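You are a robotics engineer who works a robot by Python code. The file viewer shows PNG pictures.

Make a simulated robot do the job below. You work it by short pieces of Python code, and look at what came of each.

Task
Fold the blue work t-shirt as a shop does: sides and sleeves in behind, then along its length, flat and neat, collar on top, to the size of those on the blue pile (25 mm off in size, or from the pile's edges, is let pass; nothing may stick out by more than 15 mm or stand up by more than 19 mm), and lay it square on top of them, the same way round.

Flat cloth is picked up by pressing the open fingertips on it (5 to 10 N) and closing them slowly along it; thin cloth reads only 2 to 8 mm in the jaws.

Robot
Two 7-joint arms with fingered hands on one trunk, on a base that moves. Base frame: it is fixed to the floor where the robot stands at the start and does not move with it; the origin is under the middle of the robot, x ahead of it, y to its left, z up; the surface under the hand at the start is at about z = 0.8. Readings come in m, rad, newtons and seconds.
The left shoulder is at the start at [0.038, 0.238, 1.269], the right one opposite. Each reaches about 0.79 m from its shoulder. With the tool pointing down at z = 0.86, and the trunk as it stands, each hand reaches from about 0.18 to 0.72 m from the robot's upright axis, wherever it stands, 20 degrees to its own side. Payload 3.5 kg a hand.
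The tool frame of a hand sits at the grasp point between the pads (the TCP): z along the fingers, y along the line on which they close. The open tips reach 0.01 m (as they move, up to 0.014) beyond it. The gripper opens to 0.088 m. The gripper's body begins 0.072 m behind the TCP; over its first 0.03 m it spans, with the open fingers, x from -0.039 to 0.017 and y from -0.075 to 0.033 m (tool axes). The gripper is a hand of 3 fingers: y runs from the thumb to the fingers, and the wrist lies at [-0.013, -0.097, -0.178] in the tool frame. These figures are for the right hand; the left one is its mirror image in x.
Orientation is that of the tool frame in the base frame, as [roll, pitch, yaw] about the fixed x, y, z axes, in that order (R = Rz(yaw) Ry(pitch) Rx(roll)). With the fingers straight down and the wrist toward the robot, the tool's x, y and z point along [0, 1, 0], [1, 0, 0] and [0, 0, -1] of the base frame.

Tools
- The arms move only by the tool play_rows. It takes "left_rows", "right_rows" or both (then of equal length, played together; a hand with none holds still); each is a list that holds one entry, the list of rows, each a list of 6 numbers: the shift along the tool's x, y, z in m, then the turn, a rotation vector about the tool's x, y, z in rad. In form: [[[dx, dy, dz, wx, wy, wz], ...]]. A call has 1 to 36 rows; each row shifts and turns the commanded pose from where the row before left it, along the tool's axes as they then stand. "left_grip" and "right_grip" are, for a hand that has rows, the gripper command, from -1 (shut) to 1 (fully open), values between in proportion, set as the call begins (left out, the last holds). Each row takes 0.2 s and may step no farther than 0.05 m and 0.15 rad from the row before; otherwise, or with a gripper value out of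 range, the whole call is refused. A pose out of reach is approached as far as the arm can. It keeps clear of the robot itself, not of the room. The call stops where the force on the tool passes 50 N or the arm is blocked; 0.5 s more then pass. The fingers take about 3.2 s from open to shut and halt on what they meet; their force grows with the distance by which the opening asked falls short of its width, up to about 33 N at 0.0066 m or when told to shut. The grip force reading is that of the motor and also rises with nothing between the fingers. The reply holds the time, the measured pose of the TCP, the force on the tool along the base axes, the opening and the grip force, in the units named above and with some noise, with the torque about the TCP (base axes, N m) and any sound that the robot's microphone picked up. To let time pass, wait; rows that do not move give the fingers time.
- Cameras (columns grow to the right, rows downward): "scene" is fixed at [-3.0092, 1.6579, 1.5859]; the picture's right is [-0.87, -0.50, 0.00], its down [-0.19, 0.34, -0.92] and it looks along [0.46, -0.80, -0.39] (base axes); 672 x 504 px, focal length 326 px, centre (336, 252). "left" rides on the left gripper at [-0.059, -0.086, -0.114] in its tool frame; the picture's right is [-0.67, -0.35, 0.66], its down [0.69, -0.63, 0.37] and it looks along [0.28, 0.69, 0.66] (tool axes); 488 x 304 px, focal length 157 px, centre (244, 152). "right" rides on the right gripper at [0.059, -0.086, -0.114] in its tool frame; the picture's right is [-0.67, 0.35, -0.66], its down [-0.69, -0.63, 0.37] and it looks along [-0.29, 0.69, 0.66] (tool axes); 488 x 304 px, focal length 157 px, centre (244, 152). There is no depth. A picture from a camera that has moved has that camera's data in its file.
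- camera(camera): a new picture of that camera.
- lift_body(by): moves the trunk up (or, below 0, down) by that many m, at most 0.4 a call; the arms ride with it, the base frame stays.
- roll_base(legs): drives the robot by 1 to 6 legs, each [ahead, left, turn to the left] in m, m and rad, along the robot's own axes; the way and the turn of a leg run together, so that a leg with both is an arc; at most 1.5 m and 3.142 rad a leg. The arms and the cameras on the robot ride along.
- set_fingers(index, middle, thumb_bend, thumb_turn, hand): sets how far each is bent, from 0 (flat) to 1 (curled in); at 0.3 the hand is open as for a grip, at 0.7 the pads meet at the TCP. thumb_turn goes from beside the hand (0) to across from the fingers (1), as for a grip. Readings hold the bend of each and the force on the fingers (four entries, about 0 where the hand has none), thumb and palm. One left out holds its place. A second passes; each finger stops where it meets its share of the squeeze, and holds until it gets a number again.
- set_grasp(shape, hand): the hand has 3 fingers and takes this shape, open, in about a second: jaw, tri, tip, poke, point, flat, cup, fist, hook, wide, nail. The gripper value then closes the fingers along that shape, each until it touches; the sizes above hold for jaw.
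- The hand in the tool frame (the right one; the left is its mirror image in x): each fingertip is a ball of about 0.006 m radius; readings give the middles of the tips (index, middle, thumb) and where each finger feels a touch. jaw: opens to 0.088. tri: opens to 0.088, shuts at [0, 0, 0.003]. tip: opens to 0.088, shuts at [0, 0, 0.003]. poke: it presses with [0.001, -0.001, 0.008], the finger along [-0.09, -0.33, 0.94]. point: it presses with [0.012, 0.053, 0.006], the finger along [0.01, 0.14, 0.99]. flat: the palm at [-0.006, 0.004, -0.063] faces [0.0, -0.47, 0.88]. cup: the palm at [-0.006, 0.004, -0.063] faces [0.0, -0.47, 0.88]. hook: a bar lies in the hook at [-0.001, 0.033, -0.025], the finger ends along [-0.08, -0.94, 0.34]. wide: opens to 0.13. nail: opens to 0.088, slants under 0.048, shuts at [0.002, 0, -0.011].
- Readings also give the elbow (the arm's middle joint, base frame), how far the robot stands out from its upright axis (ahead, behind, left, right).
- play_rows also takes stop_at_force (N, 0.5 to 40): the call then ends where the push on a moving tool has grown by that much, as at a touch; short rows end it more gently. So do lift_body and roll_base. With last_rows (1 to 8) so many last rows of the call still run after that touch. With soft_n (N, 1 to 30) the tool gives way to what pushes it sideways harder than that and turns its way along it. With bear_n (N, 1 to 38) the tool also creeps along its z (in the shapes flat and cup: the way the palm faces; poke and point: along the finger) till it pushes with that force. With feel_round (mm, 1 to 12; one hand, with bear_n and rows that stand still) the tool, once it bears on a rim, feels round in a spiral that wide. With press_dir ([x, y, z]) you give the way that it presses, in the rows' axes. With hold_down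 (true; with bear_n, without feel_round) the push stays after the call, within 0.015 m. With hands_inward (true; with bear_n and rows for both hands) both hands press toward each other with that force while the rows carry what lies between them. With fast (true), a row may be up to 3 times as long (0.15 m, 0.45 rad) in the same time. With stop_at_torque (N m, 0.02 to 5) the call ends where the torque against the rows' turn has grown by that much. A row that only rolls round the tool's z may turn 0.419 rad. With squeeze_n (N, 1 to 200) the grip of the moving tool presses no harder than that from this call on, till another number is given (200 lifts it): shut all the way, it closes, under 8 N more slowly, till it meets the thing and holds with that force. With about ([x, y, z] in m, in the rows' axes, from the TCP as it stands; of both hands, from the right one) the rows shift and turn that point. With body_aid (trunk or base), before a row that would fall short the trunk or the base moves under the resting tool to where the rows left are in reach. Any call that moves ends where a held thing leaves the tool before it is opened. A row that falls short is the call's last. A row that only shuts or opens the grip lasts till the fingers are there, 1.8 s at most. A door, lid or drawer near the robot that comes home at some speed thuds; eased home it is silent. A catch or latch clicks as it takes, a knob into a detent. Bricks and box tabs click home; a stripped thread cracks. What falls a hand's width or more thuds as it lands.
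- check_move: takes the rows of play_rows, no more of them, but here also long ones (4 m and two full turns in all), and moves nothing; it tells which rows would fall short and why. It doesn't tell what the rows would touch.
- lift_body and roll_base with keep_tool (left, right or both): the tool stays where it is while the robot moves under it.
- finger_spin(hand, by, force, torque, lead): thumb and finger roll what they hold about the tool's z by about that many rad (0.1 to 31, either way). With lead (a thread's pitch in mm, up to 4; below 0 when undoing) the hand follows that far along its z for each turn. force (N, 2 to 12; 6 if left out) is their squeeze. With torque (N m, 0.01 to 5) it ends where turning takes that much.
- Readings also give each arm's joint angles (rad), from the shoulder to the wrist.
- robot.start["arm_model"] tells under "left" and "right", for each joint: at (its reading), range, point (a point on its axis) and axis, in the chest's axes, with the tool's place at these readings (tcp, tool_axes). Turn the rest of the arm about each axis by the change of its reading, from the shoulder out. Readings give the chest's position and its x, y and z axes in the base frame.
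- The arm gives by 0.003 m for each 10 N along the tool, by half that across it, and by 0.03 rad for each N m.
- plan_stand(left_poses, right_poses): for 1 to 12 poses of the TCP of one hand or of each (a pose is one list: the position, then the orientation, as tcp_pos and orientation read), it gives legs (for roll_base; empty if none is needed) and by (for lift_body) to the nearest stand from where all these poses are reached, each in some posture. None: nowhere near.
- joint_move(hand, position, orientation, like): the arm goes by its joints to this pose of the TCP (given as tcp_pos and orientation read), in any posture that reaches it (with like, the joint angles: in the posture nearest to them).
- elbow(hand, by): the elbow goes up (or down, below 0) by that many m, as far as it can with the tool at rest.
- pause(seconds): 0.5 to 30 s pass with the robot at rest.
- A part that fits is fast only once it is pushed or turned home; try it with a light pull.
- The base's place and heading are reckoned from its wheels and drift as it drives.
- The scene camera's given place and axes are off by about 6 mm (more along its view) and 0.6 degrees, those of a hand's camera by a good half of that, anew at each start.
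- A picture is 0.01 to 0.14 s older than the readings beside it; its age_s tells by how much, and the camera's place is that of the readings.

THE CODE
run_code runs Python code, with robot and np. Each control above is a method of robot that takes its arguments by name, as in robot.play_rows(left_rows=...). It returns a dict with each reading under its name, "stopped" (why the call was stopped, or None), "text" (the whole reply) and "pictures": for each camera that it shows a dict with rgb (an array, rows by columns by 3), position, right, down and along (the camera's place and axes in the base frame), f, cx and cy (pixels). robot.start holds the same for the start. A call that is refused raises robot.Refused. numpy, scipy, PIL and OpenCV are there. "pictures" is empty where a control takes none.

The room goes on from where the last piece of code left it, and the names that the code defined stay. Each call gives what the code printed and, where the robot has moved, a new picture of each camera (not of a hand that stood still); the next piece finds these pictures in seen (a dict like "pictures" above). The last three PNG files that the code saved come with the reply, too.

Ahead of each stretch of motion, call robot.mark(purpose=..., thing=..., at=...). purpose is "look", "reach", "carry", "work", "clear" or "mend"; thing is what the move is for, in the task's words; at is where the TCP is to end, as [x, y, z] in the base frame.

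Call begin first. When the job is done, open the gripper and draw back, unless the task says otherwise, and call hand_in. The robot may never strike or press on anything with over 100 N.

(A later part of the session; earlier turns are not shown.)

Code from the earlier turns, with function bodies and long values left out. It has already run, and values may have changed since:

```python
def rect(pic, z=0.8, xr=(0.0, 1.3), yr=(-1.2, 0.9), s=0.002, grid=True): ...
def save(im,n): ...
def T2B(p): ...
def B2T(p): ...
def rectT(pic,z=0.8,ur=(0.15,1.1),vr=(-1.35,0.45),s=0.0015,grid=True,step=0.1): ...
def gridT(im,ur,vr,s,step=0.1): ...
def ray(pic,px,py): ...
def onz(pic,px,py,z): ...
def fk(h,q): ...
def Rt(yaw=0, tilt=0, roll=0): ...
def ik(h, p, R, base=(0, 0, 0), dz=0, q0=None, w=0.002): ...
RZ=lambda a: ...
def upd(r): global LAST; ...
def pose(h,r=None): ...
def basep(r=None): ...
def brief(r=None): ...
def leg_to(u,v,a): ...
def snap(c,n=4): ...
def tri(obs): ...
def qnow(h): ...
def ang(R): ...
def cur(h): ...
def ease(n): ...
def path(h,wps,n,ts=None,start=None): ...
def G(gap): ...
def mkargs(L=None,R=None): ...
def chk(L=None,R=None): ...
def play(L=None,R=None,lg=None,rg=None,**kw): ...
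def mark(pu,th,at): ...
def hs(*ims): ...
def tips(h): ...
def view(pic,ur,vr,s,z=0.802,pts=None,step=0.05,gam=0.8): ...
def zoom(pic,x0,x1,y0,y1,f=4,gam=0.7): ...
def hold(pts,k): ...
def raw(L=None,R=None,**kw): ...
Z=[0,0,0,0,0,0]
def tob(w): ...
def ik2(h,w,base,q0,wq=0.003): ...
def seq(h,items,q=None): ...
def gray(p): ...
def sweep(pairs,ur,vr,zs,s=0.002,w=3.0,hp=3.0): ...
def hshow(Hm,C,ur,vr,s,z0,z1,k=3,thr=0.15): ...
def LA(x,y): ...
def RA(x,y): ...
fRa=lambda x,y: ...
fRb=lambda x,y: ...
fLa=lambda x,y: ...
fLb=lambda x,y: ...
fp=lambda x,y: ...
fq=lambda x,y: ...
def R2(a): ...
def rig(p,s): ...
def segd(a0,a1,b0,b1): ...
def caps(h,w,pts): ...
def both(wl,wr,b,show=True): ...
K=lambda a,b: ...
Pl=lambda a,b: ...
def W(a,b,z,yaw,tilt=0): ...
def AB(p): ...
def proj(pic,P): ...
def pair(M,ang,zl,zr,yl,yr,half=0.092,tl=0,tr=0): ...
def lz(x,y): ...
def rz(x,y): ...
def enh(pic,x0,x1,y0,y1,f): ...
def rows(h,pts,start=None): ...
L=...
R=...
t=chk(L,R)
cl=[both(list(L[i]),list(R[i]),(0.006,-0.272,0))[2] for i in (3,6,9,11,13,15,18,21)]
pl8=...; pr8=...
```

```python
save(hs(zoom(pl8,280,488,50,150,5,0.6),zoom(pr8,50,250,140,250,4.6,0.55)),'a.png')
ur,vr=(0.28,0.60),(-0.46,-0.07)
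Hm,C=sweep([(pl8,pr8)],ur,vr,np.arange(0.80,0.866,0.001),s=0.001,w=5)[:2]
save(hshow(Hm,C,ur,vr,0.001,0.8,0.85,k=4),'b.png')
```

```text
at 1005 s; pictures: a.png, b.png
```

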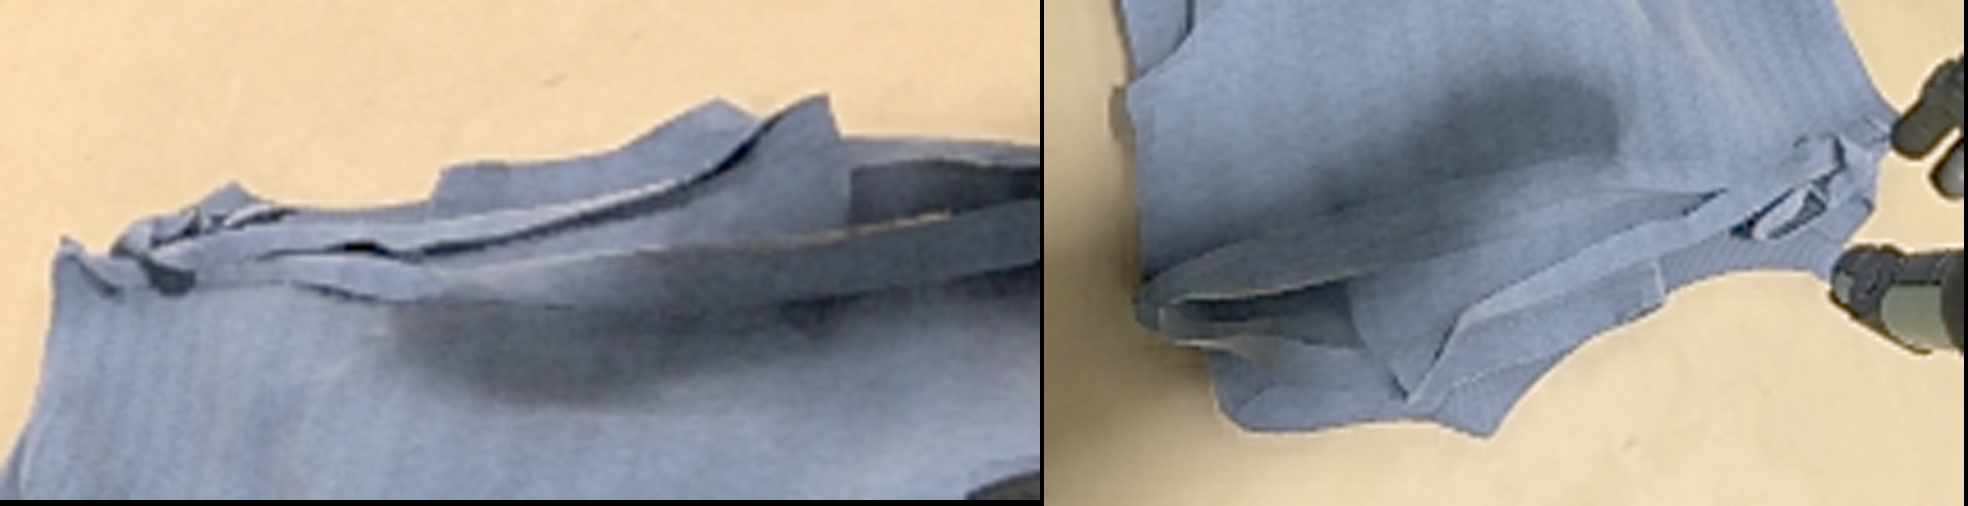

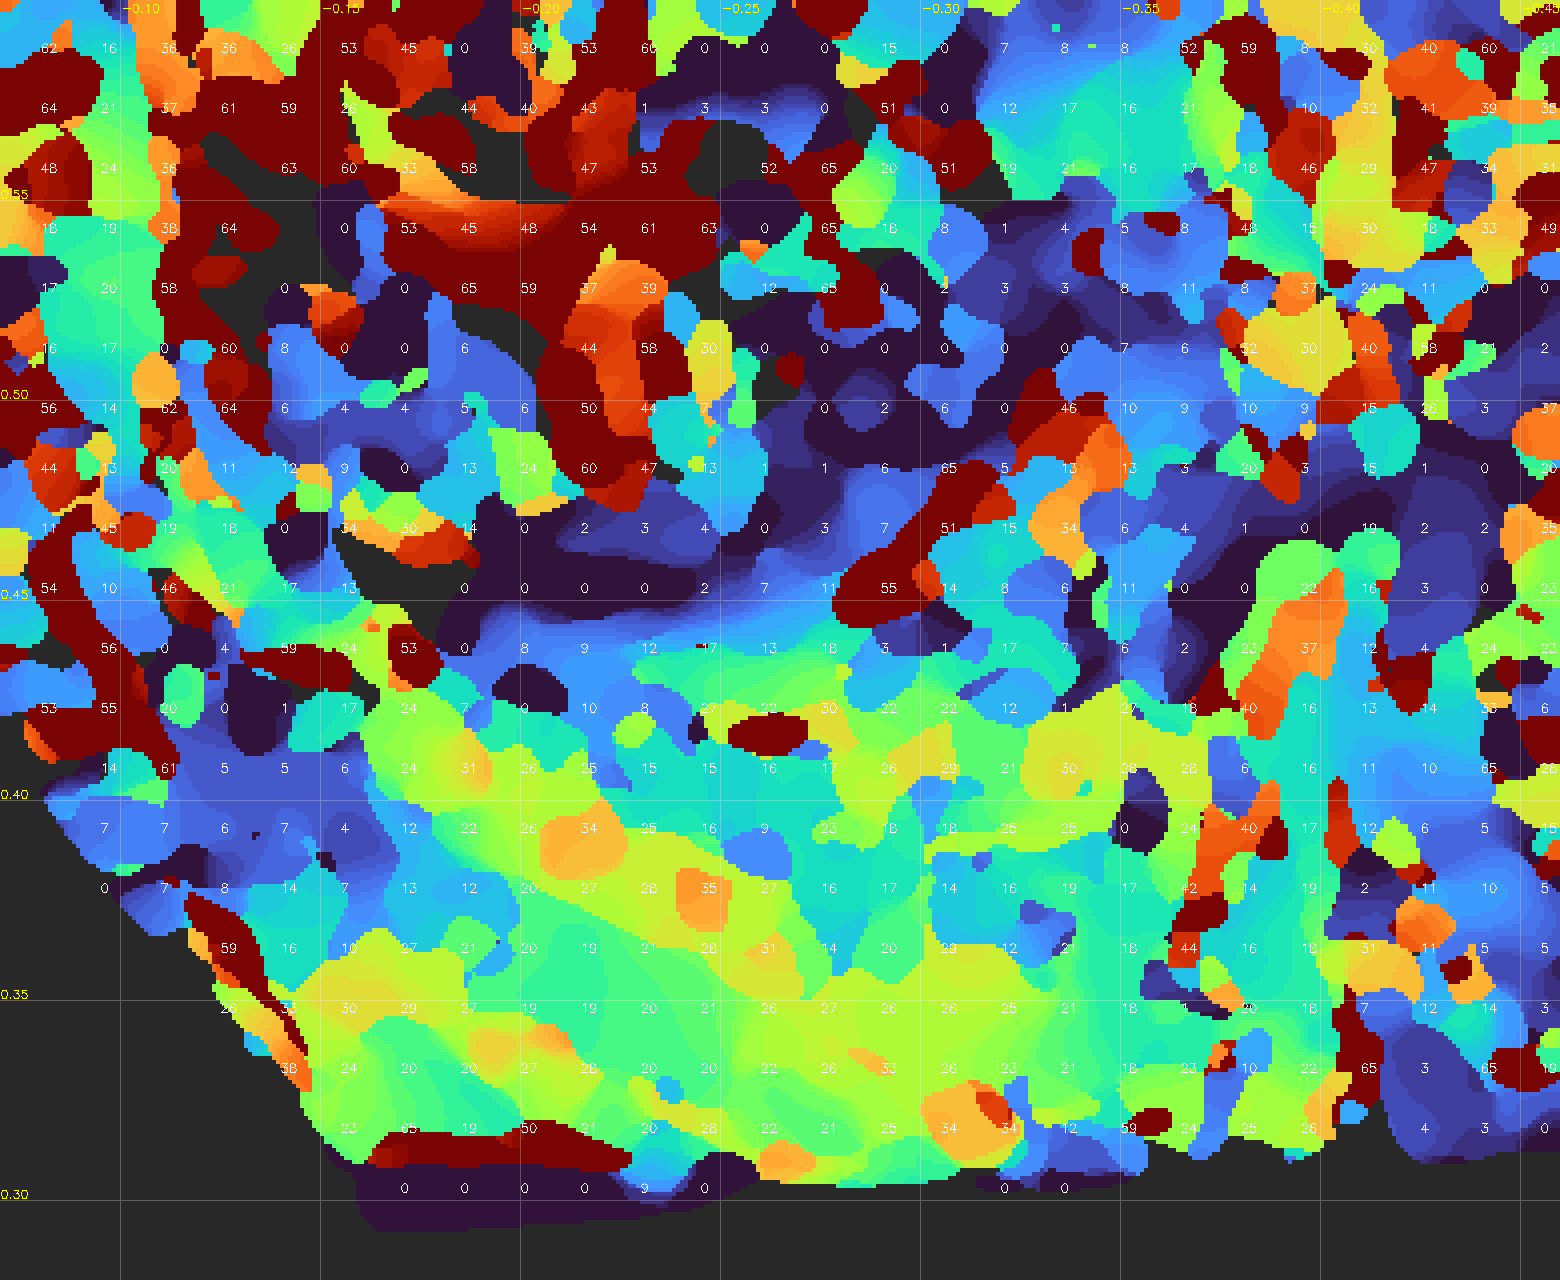

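```python
mark('work','lower half of the blue work t-shirt',[0.345,-0.42,0.83])
L=path('left',[[0.47,-0.12,0.965,-0.6,0,0]],4)
R=path('right',[[0.385,-0.365,0.965,0.55,0,0]],4)
play(L,R,lg=0.04,rg=0.04)
pl7=snap('left',2); pr7=snap('right',2)
ur,vr=(0.28,0.60),(-0.46,-0.07)
Hm,C=sweep([(pl8,pl7),(pr8,pr7)],ur,vr,np.arange(0.80,0.866,0.001),s=0.001,w=4.5)[:2]
save(hshow(Hm,C,ur,vr,0.001,0.8,0.85,k=4),'b.png')
```

```text
t 1006.4 stopped None base [ 0.006 -0.272  0.004] chest z 1.1799
left [ 0.4695 -0.12    0.9649] roll,tilt,yaw [-0.002 -0.006 -0.599] F [-0.3  0.6  0.9] gap 0.04 gf 0.1 ff [0.0, 0.1, 0.0, 0.1, 0.0, 0.0] elb [0.258 0.193 1.191] q [1.29, 1.246, -1.251, 2.14, 1.36, -1.054, 1.035]
right [ 0.3847 -0.3644  0.9657] roll,tilt,yaw [ 0.    -0.002  0.548] F [ 1.3 -0.8  1.9] gap 0.0397 gf 0.1 ff [0.0, 0.0, 0.1, 0.0, 0.0, 0.1] elb [ 0.286 -0.712  1.13 ] q [1.129, 1.03, -1.068, 2.431, 1.286, -1.59, 1.571]
at 1006 s; pictures: scene, right, left, b.png
```

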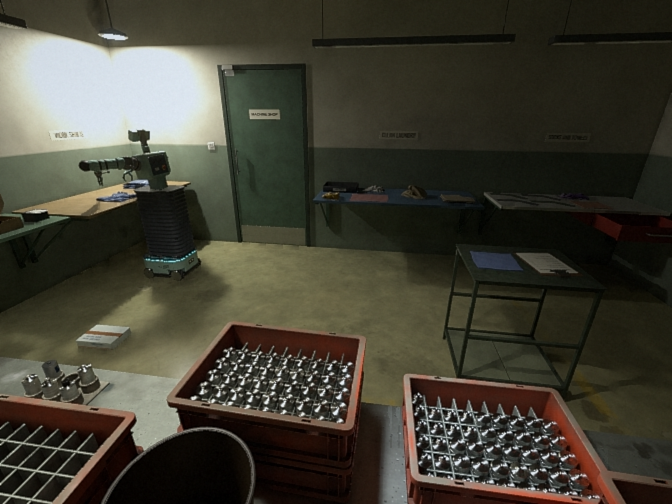

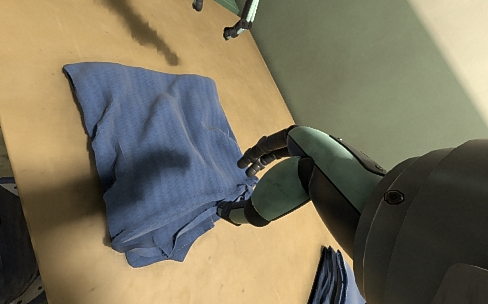

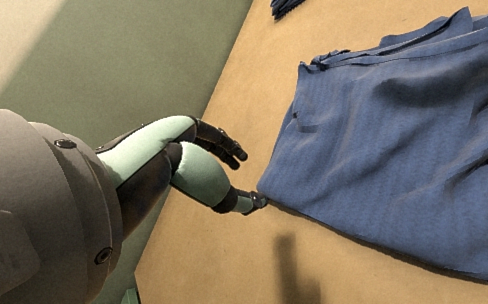

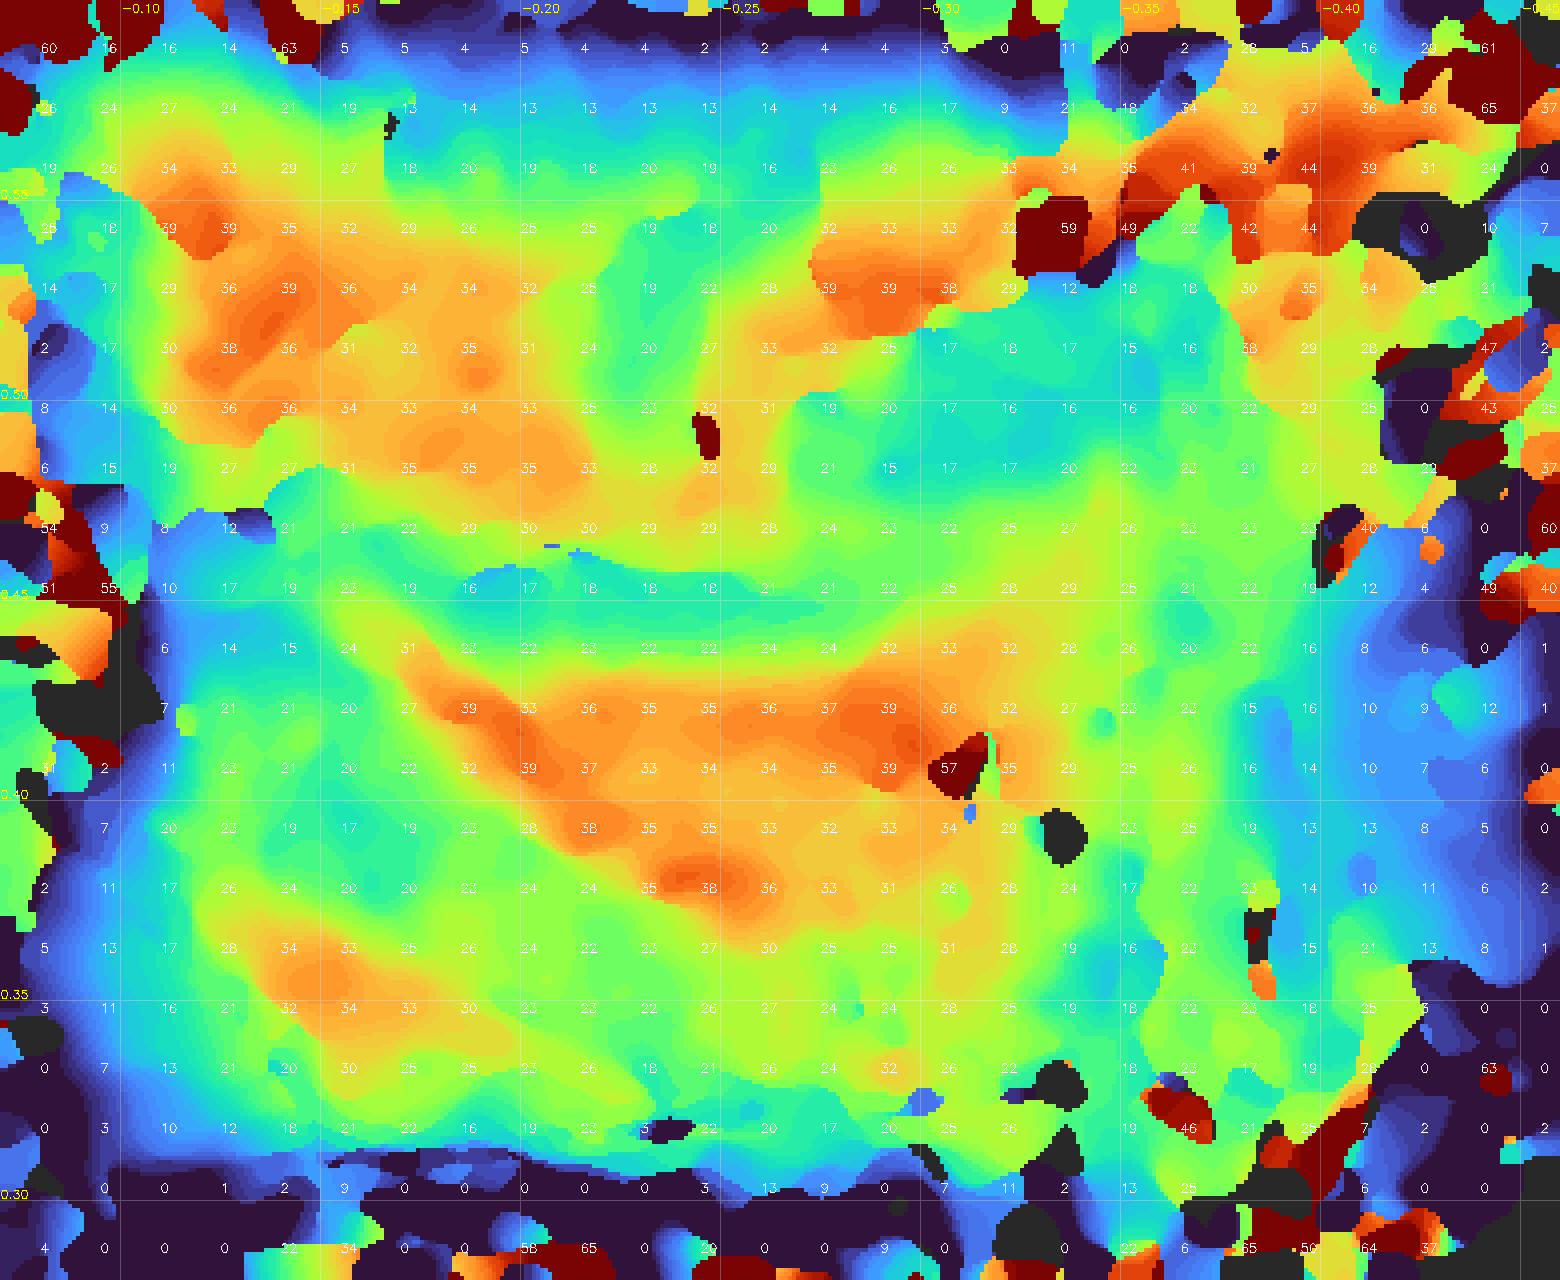

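```python
def pats(h,pts,yaw,zu,first=8,k=6):
    out=[];st=None
    for i,(u,v,z) in enumerate(pts):
        if i==0: seg=path(h,[[u,v,zu+0.005,yaw,0,0],[u,v,z,yaw,0,0]],first)
        else:
            pu,pv,pz=pts[i-1]
            seg=path(h,[[pu+0.1*(u-pu),pv+0.1*(v-pv),zu-0.008,yaw,0,0],[(pu+u)/2,(pv+v)/2,zu,yaw,0,0],[u-0.1*(u-pu),v-0.1*(v-pv),zu-0.008,yaw,0,0],[u,v,z,yaw,0,0]],k,start=st)
        out+=list(seg)+[seg[-1]]; st=seg[-1]
    return np.array(out)
L=pats('left',[(0.532,-0.148,0.8200),(0.503,-0.20,0.8205),(0.540,-0.305,0.8200)],-1.4,0.862,first=11,k=7)
R=pats('right',[(0.350,-0.15,0.8200),(0.372,-0.225,0.8235),(0.408,-0.265,0.8255)],1.4,0.862,first=11,k=7)
t=chk(L,R)
cl=[both(list(L[i]),list(R[i]),(0.006,-0.272,0))[2] for i in (2,4,6,11,19,27)]
if 'short' not in t and min(cl)>0.03:
    play(L,R,lg=0.055,rg=0.055)
    L=path('left',[[0.546,-0.325,0.85,-1.4,0,0],[0.548,-0.345,0.8255,-1.4,0,0],[0.546,-0.385,0.8245,-1.4,0,0],[0.542,-0.425,0.8245,-1.4,0,0],[0.53,-0.42,0.87,-1.35,0,0],[0.50,-0.33,0.94,-1.0,0,0]],24)
    R=path('right',[[0.37,-0.285,0.86,1.4,0,0],[0.335,-0.305,0.8275,1.4,0,0],[0.333,-0.36,0.8255,1.4,0,0],[0.335,-0.415,0.8245,1.4,0,0],[0.345,-0.44,0.87,1.3,0,0],[0.39,-0.50,0.95,0.8,0,0]],24)
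    t=chk(L,R)
    if 'short' not in t: play(L,R,lg=0.02,rg=0.02)
pl8=snap('left',2); pr8=snap('right',2)
save(hs(zoom(pl8,0,488,0,304,2,0.7),zoom(pr8,0,488,0,304,2,0.7)),'c.png')
ur,vr=(0.24,0.64),(-0.48,-0.04)
save(hs(view(pl8,ur,vr,0.00046,z=0.818,step=0.02),view(pr8,ur,vr,0.00046,z=0.818,step=0.02)),'a.png')
```

```text
left_rows max step 0.035 0.146
right_rows max step 0.039 0.149
every row is in reach
left fingertips at the last pose, as now bent (base frame): [[0.622, -0.12, 0.818], [0.634, -0.113, 0.818], [0.599, -0.072, 0.819]]
right fingertips at the last pose, as now bent (base frame): [[0.466, -0.08, 0.822], [0.479, -0.077, 0.821], [0.481, -0.131, 0.823]]
[ 0.5  -0.13  0.95 -0.94 -0.   -0.  ] [ 0.37 -0.28  0.96  0.89 -0.    0.  ] (0.006, -0.272, 0) err 0 0 clear 113 elbow q 1.90 2.27
[ 0.52 -0.14  0.93 -1.21 -0.   -0.  ] [ 0.36 -0.21  0.94  1.17 -0.    0.  ] (0.006, -0.272, 0) err 0 0 clear 79 elbow q 1.66 2.08
[ 0.53 -0.15  0.89 -1.38 -0.   -0.  ] [ 0.35 -0.16  0.9   1.36 -0.    0.  ] (0.006, -0.272, 0) err 0 0 clear 74 elbow q 1.46 1.89
[ 0.53 -0.15  0.82 -1.4   0.    0.  ] [ 0.35 -0.15  0.82  1.4   0.    0.  ] (0.006, -0.272, 0) err 0 0 clear 79 elbow q 1.31 1.71
[ 0.5  -0.2   0.82 -1.4   0.    0.  ] [ 0.37 -0.22  0.82  1.4   0.    0.  ] (0.006, -0.272, 0) err 0 0 clear 57 elbow q 1.44 1.83
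[ 0.54 -0.3   0.82 -1.4   0.    0.  ] [ 0.41 -0.26  0.83  1.4   0.    0.  ] (0.006, -0.272, 0) err 0 0 clear 20 elbow q 1.07 1.78
at 1006 s; pictures: scene, c.png, a.png
```

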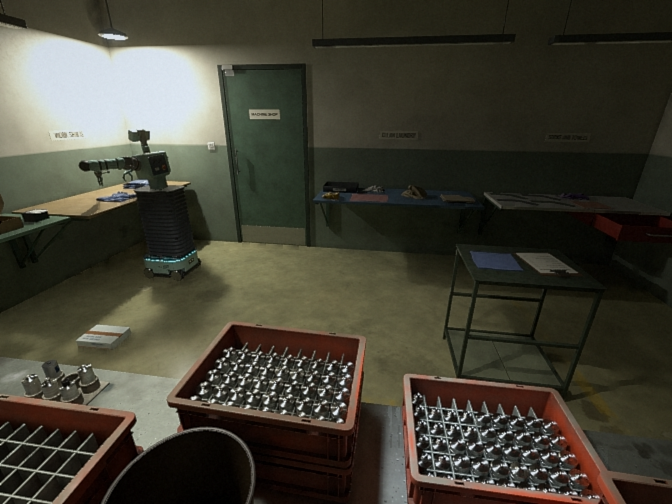

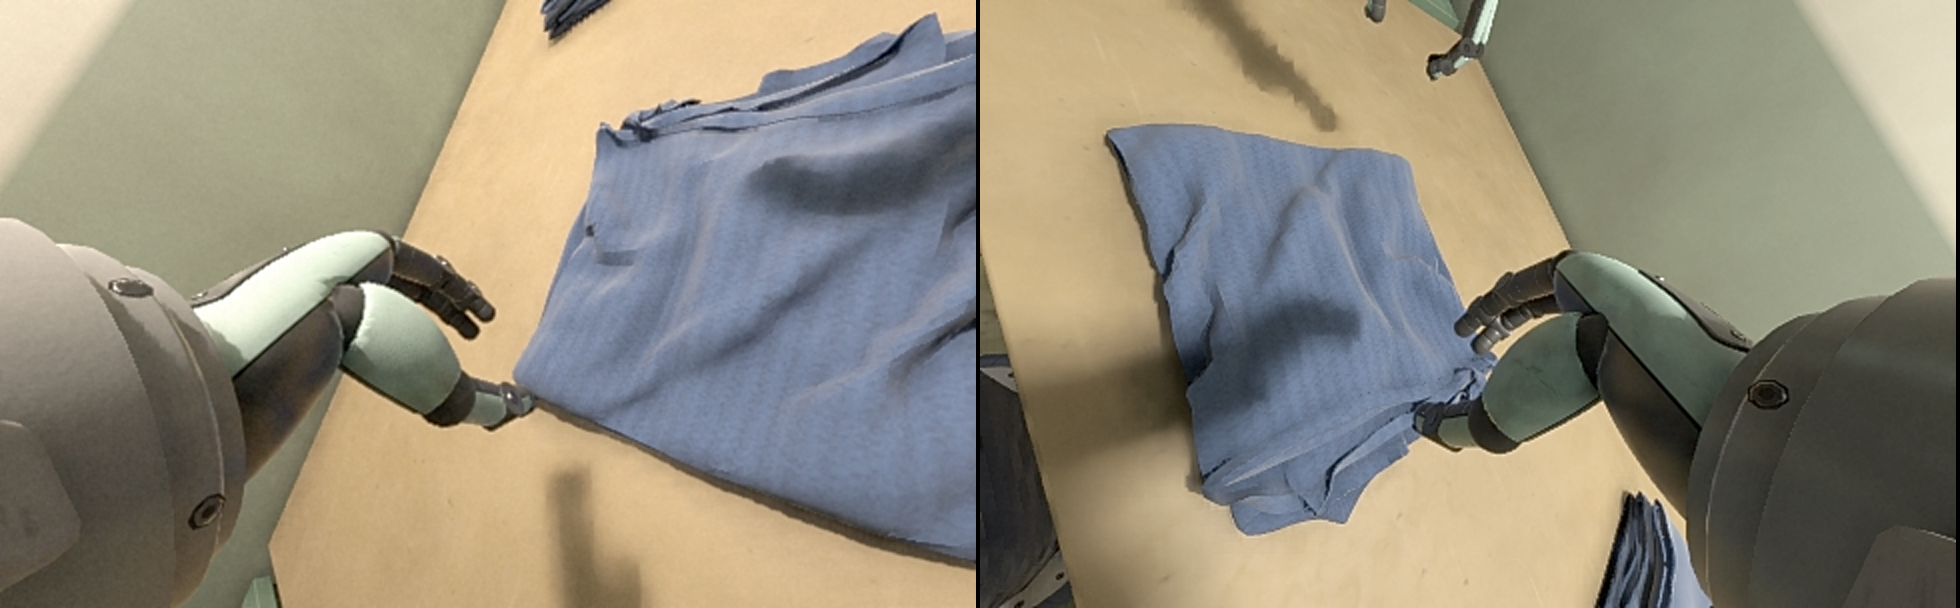

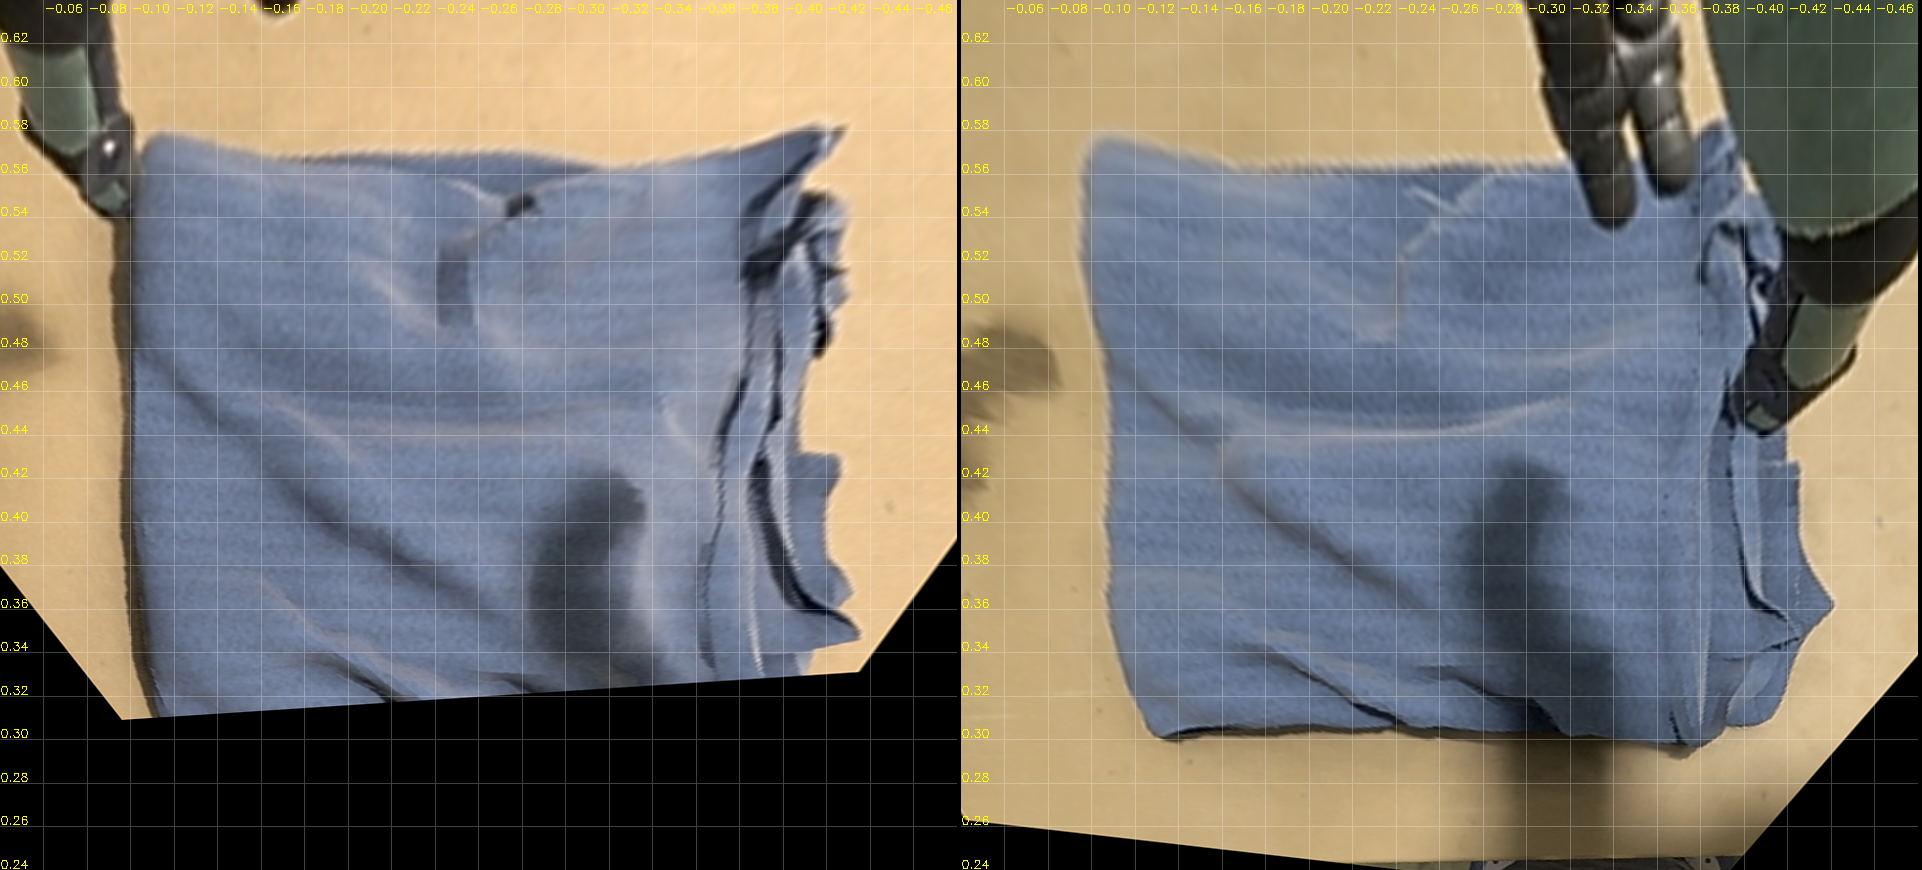

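```python
L=pats('left',[(0.532,-0.148,0.8200),(0.503,-0.20,0.8205),(0.542,-0.295,0.8200)],-1.4,0.862,first=12,k=7)
R=pats('right',[(0.350,-0.15,0.8200),(0.372,-0.225,0.8235),(0.402,-0.295,0.8255)],1.4,0.862,first=12,k=7)
t=chk(L,R)
cl=[both(list(L[i]),list(R[i]),(0.006,-0.272,0))[2] for i in (24,28)]
if 'short' not in t and min(cl)>0.03:
    play(L,R,lg=0.055,rg=0.055)
    L=path('left',[[0.546,-0.315,0.85,-1.4,0,0],[0.548,-0.34,0.8255,-1.4,0,0],[0.546,-0.385,0.8245,-1.4,0,0],[0.542,-0.425,0.8245,-1.4,0,0],[0.53,-0.42,0.87,-1.35,0,0],[0.50,-0.33,0.94,-1.0,0,0]],24)
    R=path('right',[[0.37,-0.295,0.86,1.4,0,0],[0.335,-0.305,0.8275,1.4,0,0],[0.333,-0.36,0.8255,1.4,0,0],[0.335,-0.415,0.8245,1.4,0,0],[0.345,-0.44,0.87,1.3,0,0],[0.39,-0.50,0.95,0.8,0,0]],24)
    t=chk(L,R)
    if 'short' not in t: play(L,R,lg=0.02,rg=0.02)
pl8=snap('left',2); pr8=snap('right',2)
save(hs(zoom(pl8,0,488,0,304,2,0.7),zoom(pr8,0,488,0,304,2,0.7)),'c.png')
ur,vr=(0.24,0.64),(-0.48,-0.04)
save(hs(view(pl8,ur,vr,0.00046,z=0.818,step=0.02),view(pr8,ur,vr,0.00046,z=0.818,step=0.02)),'a.png')
```

```text
left_rows max step 0.033 0.135
right_rows max step 0.035 0.137
every row is in reach
left fingertips at the last pose, as now bent (base frame): [[0.62, -0.11, 0.818], [0.632, -0.103, 0.818], [0.598, -0.062, 0.819]]
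right fingertips at the last pose, as now bent (base frame): [[0.471, -0.11, 0.822], [0.485, -0.108, 0.822], [0.486, -0.162, 0.823]]
[ 0.53 -0.26  0.86 -1.4   0.    0.  ] [ 0.39 -0.27  0.86  1.4   0.    0.  ] (0.006, -0.272, 0) err 0 0 clear 50 elbow q 1.31 1.92
[ 0.54 -0.3   0.82 -1.4   0.    0.  ] [ 0.4  -0.3   0.83  1.4   0.    0.  ] (0.006, -0.272, 0) err 0 0 clear 44 elbow q 1.08 1.85
t 1012.7 stopped None base [ 0.006 -0.272  0.004] chest z 1.1793
left [ 0.5416 -0.2955  0.8205] roll,tilt,yaw [ 0.002  0.002 -1.403] F [-0.3 -0.1  1.7] gap 0.0551 gf 0.2 ff [0.0, 0.0, 0.0, 0.0, 0.0, 0.0] elb [0.341 0.004 1.072] q [1.229, 0.436, -1.248, 1.108, 1.906, -0.939, -0.456]
right [ 0.4015 -0.2963  0.8256] roll,tilt,yaw [ 0.003 -0.004  1.401] F [-0.2  0.1  3.2] gap 0.0542 gf 0.0 ff [0.0, 0.0, 0.1, 0.0, 0.1, 0.0] elb [ 0.292 -0.659  1.047] q [0.977, 0.75, -1.199, 1.876, 1.419, -0.981, 0.11]
left_rows max step 0.025 0.039
right_rows max step 0.027 0.06
every row is in reach
left fingertips at the last pose, as now bent (base frame): [[0.608, -0.156, 0.936], [0.617, -0.145, 0.937], [0.557, -0.112, 0.938]]
right fingertips at the last pose, as now bent (base frame): [[0.55, -0.297, 0.946], [0.564, -0.302, 0.946], [0.528, -0.361, 0.946]]
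t 1019.1 stopped None base [ 0.006 -0.272  0.004] chest z 1.1791
left [ 0.5005 -0.3301  0.9399] roll,tilt,yaw [-0.002 -0.002 -0.998] F [-0.7 -2.5  0.1] gap 0.0191 gf 0.1 ff [0.0, 0.0, 0.0, 0.0, 0.1, 0.1] elb [0.363 0.02  1.198] q [1.625, 0.62, -1.546, 1.635, 1.494, -0.812, 0.723]
right [ 0.3899 -0.4999  0.9494] roll,tilt,yaw [-0.003 -0.002  0.801] F [1.1 0.3 2.1] gap 0.0223 gf 0.0 ff [0.1, 0.0, 0.1, 0.1, 0.1, 0.1] elb [ 0.161 -0.799  1.203] q [0.902, 1.587, -1.005, 2.36, 1.449, -0.82, 0.565]
at 1019 s; pictures: scene, right, left, c.png, a.png
```

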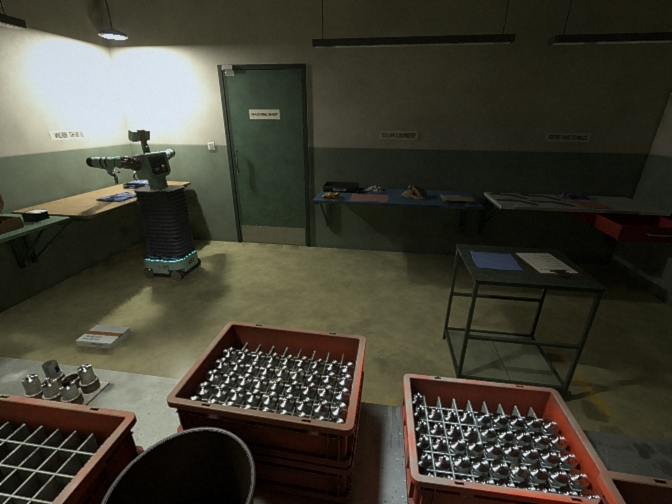

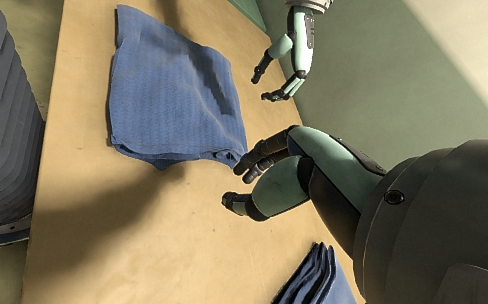

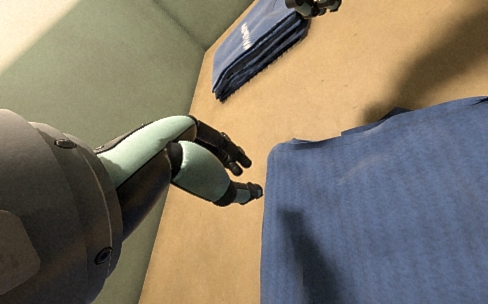

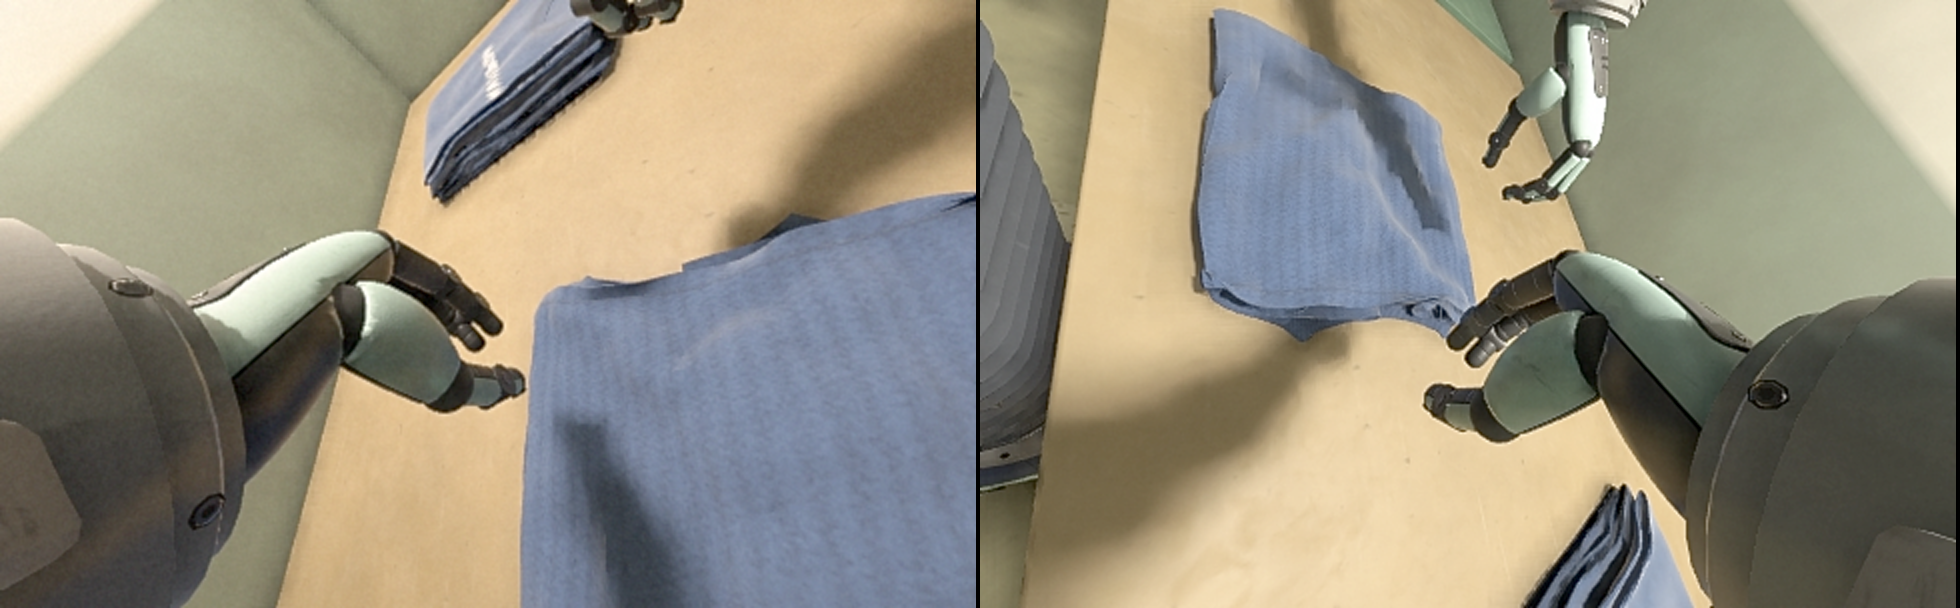

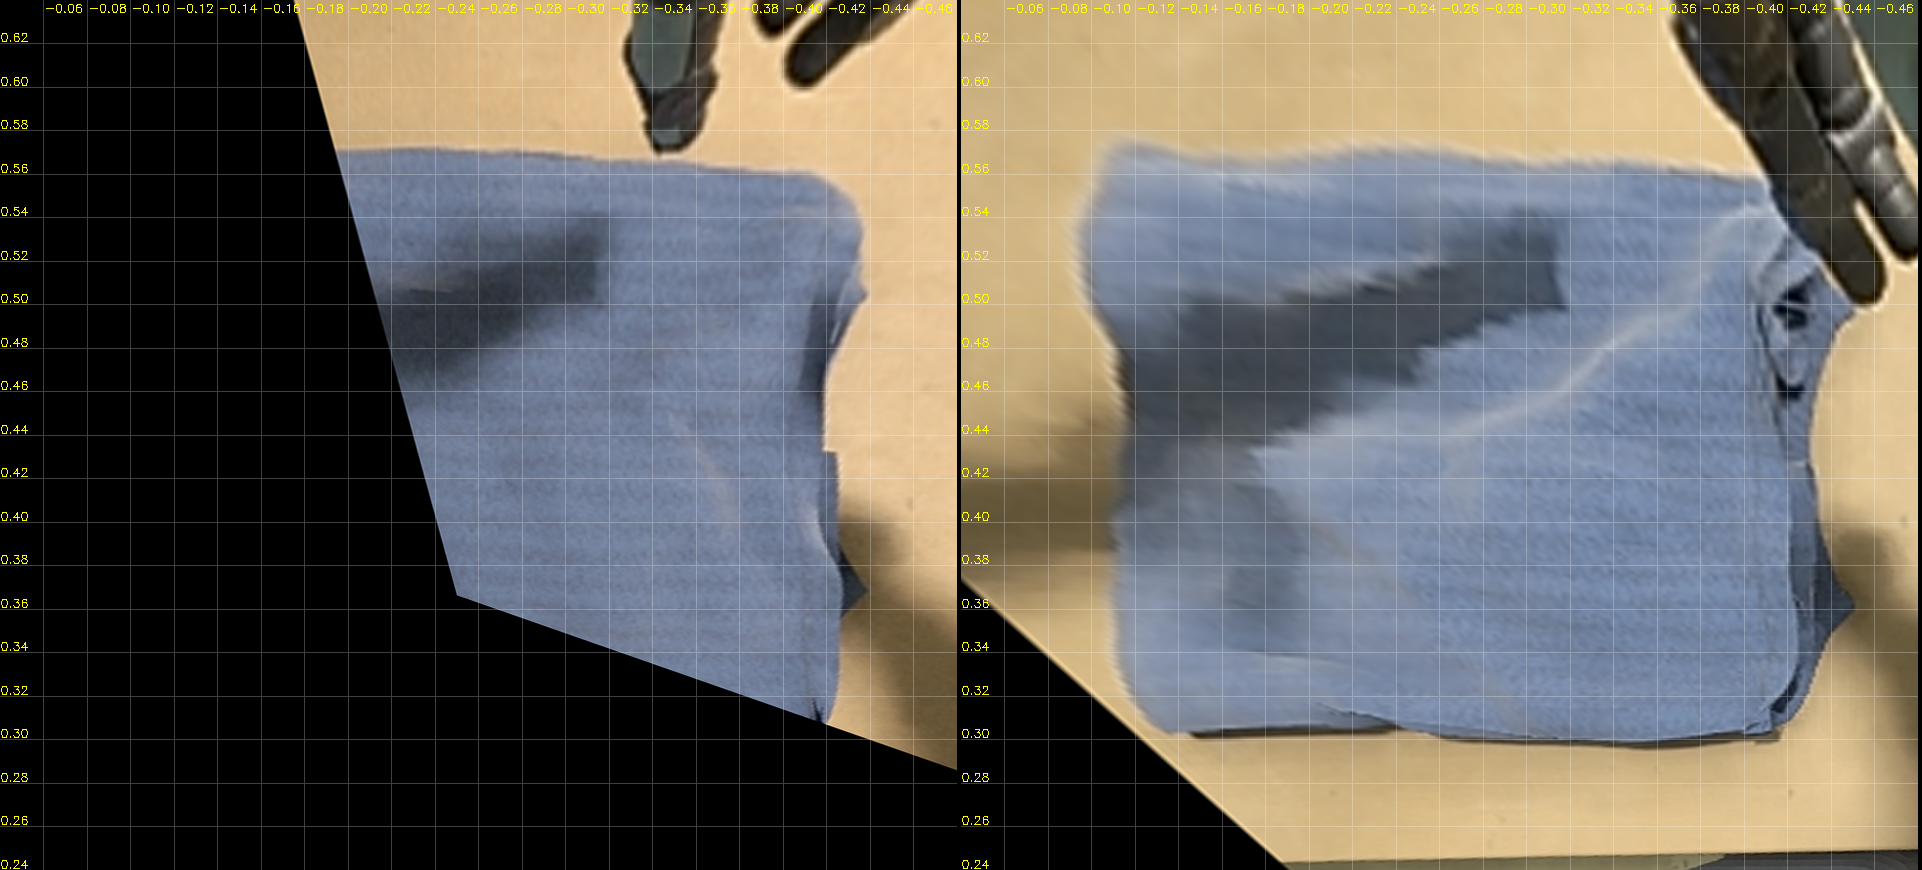

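```python
mark('mend','left edge of the blue pile',[0.55,-0.80,0.95])
L=path('left',[[0.50,-0.40,0.96,-0.8,0,0]],10)
R=path('right',[[0.44,-0.65,0.985,0.5,0,0],[0.49,-0.76,0.985,0.2,0,0]],10)
t=chk(L,R)
if 'short' not in t:
    play(L,R,rg=0.05)
    pl7=snap('left',2); pr7=snap('right',2)
    R=path('right',[[0.535,-0.80,0.955,0.2,0,0]],4)
    t=chk(None,R)
    if 'short' not in t: play(None,R)
    pr8=snap('right',2)
    save(hs(zoom(pl7,200,400,0,140,5,0.6),zoom(pr8,0,488,0,304,2,0.7)),'c.png')
    ur,vr=(0.42,0.82),(-0.90,-0.64)
    Hm,C=sweep([(pr7,pr8)],ur,vr,np.arange(0.80,0.896,0.001),s=0.001,w=4)[:2]
    save(hs(view(pr8,ur,vr,0.00033,z=0.855,step=0.02),hshow(Hm,C,ur,vr,0.001,0.82,0.89,k=3)),'a.png')
```

```text
left_rows max step 0.01 0.027
right_rows max step 0.038 0.083
every row is in reach
left fingertips at the last pose, as now bent (base frame): [[0.621, -0.209, 0.957], [0.628, -0.197, 0.957], [0.593, -0.19, 0.957]]
right fingertips at the last pose, as now bent (base frame): [[0.738, -0.525, 0.981], [0.745, -0.537, 0.981], [0.713, -0.547, 0.982]]
t 1021.4 stopped None base [ 0.006 -0.272  0.004] chest z 1.1791
left [ 0.4997 -0.4004  0.9597] roll,tilt,yaw [-0.    -0.004 -0.805] F [-0.8  0.4 -0.2] gap 0.0191 gf 0.2 ff [0.0, 0.0, 0.1, 0.1, 0.0, 0.0] elb [ 0.368 -0.05   1.211] q [1.728, 0.41, -1.545, 1.506, 1.426, -0.962, 1.121]
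right [ 0.4902 -0.7602  0.9833] roll,tilt,yaw [ 0.005 -0.004  0.204] F [ 0.3 -0.4  3.7] gap 0.0484 gf 0.0 ff [0.0, 0.0, 0.0, 0.1, 0.0, 0.0] elb [ 0.118 -0.805  1.242] q [0.836, 1.782, -0.984, 1.688, 2.023, -0.735, 0.106]
right_rows max step 0.021 0.002
every row is in reach
right fingertips at the last pose, as now bent (base frame): [[0.807, -0.539, 0.953], [0.814, -0.551, 0.953], [0.756, -0.577, 0.954]]
t 1022.6 stopped None base [ 0.006 -0.272  0.004] chest z 1.1791
left [ 0.4996 -0.4001  0.9603] roll,tilt,yaw [ 0.    -0.002 -0.805] F [-1.1  0.6 -0.1] gap 0.0191 gf 0.2 ff [0.0, 0.0, 0.0, 0.0, 0.0, 0.1] elb [ 0.368 -0.049  1.211] q [1.728, 0.412, -1.543, 1.51, 1.424, -0.962, 1.122]
right [ 0.5349 -0.8001  0.955 ] roll,tilt,yaw [0.003 0.002 0.197] F [-0.3 -0.5  1.8] gap 0.0484 gf 0.0 ff [0.0, 0.0, 0.1, 0.0, 0.0, 0.0] elb [ 0.16  -0.8    1.198] q [0.855, 1.58, -0.962, 1.358, 2.11, -0.826, -0.089]
at 1023 s; pictures: scene, right, left, c.png, a.png
```

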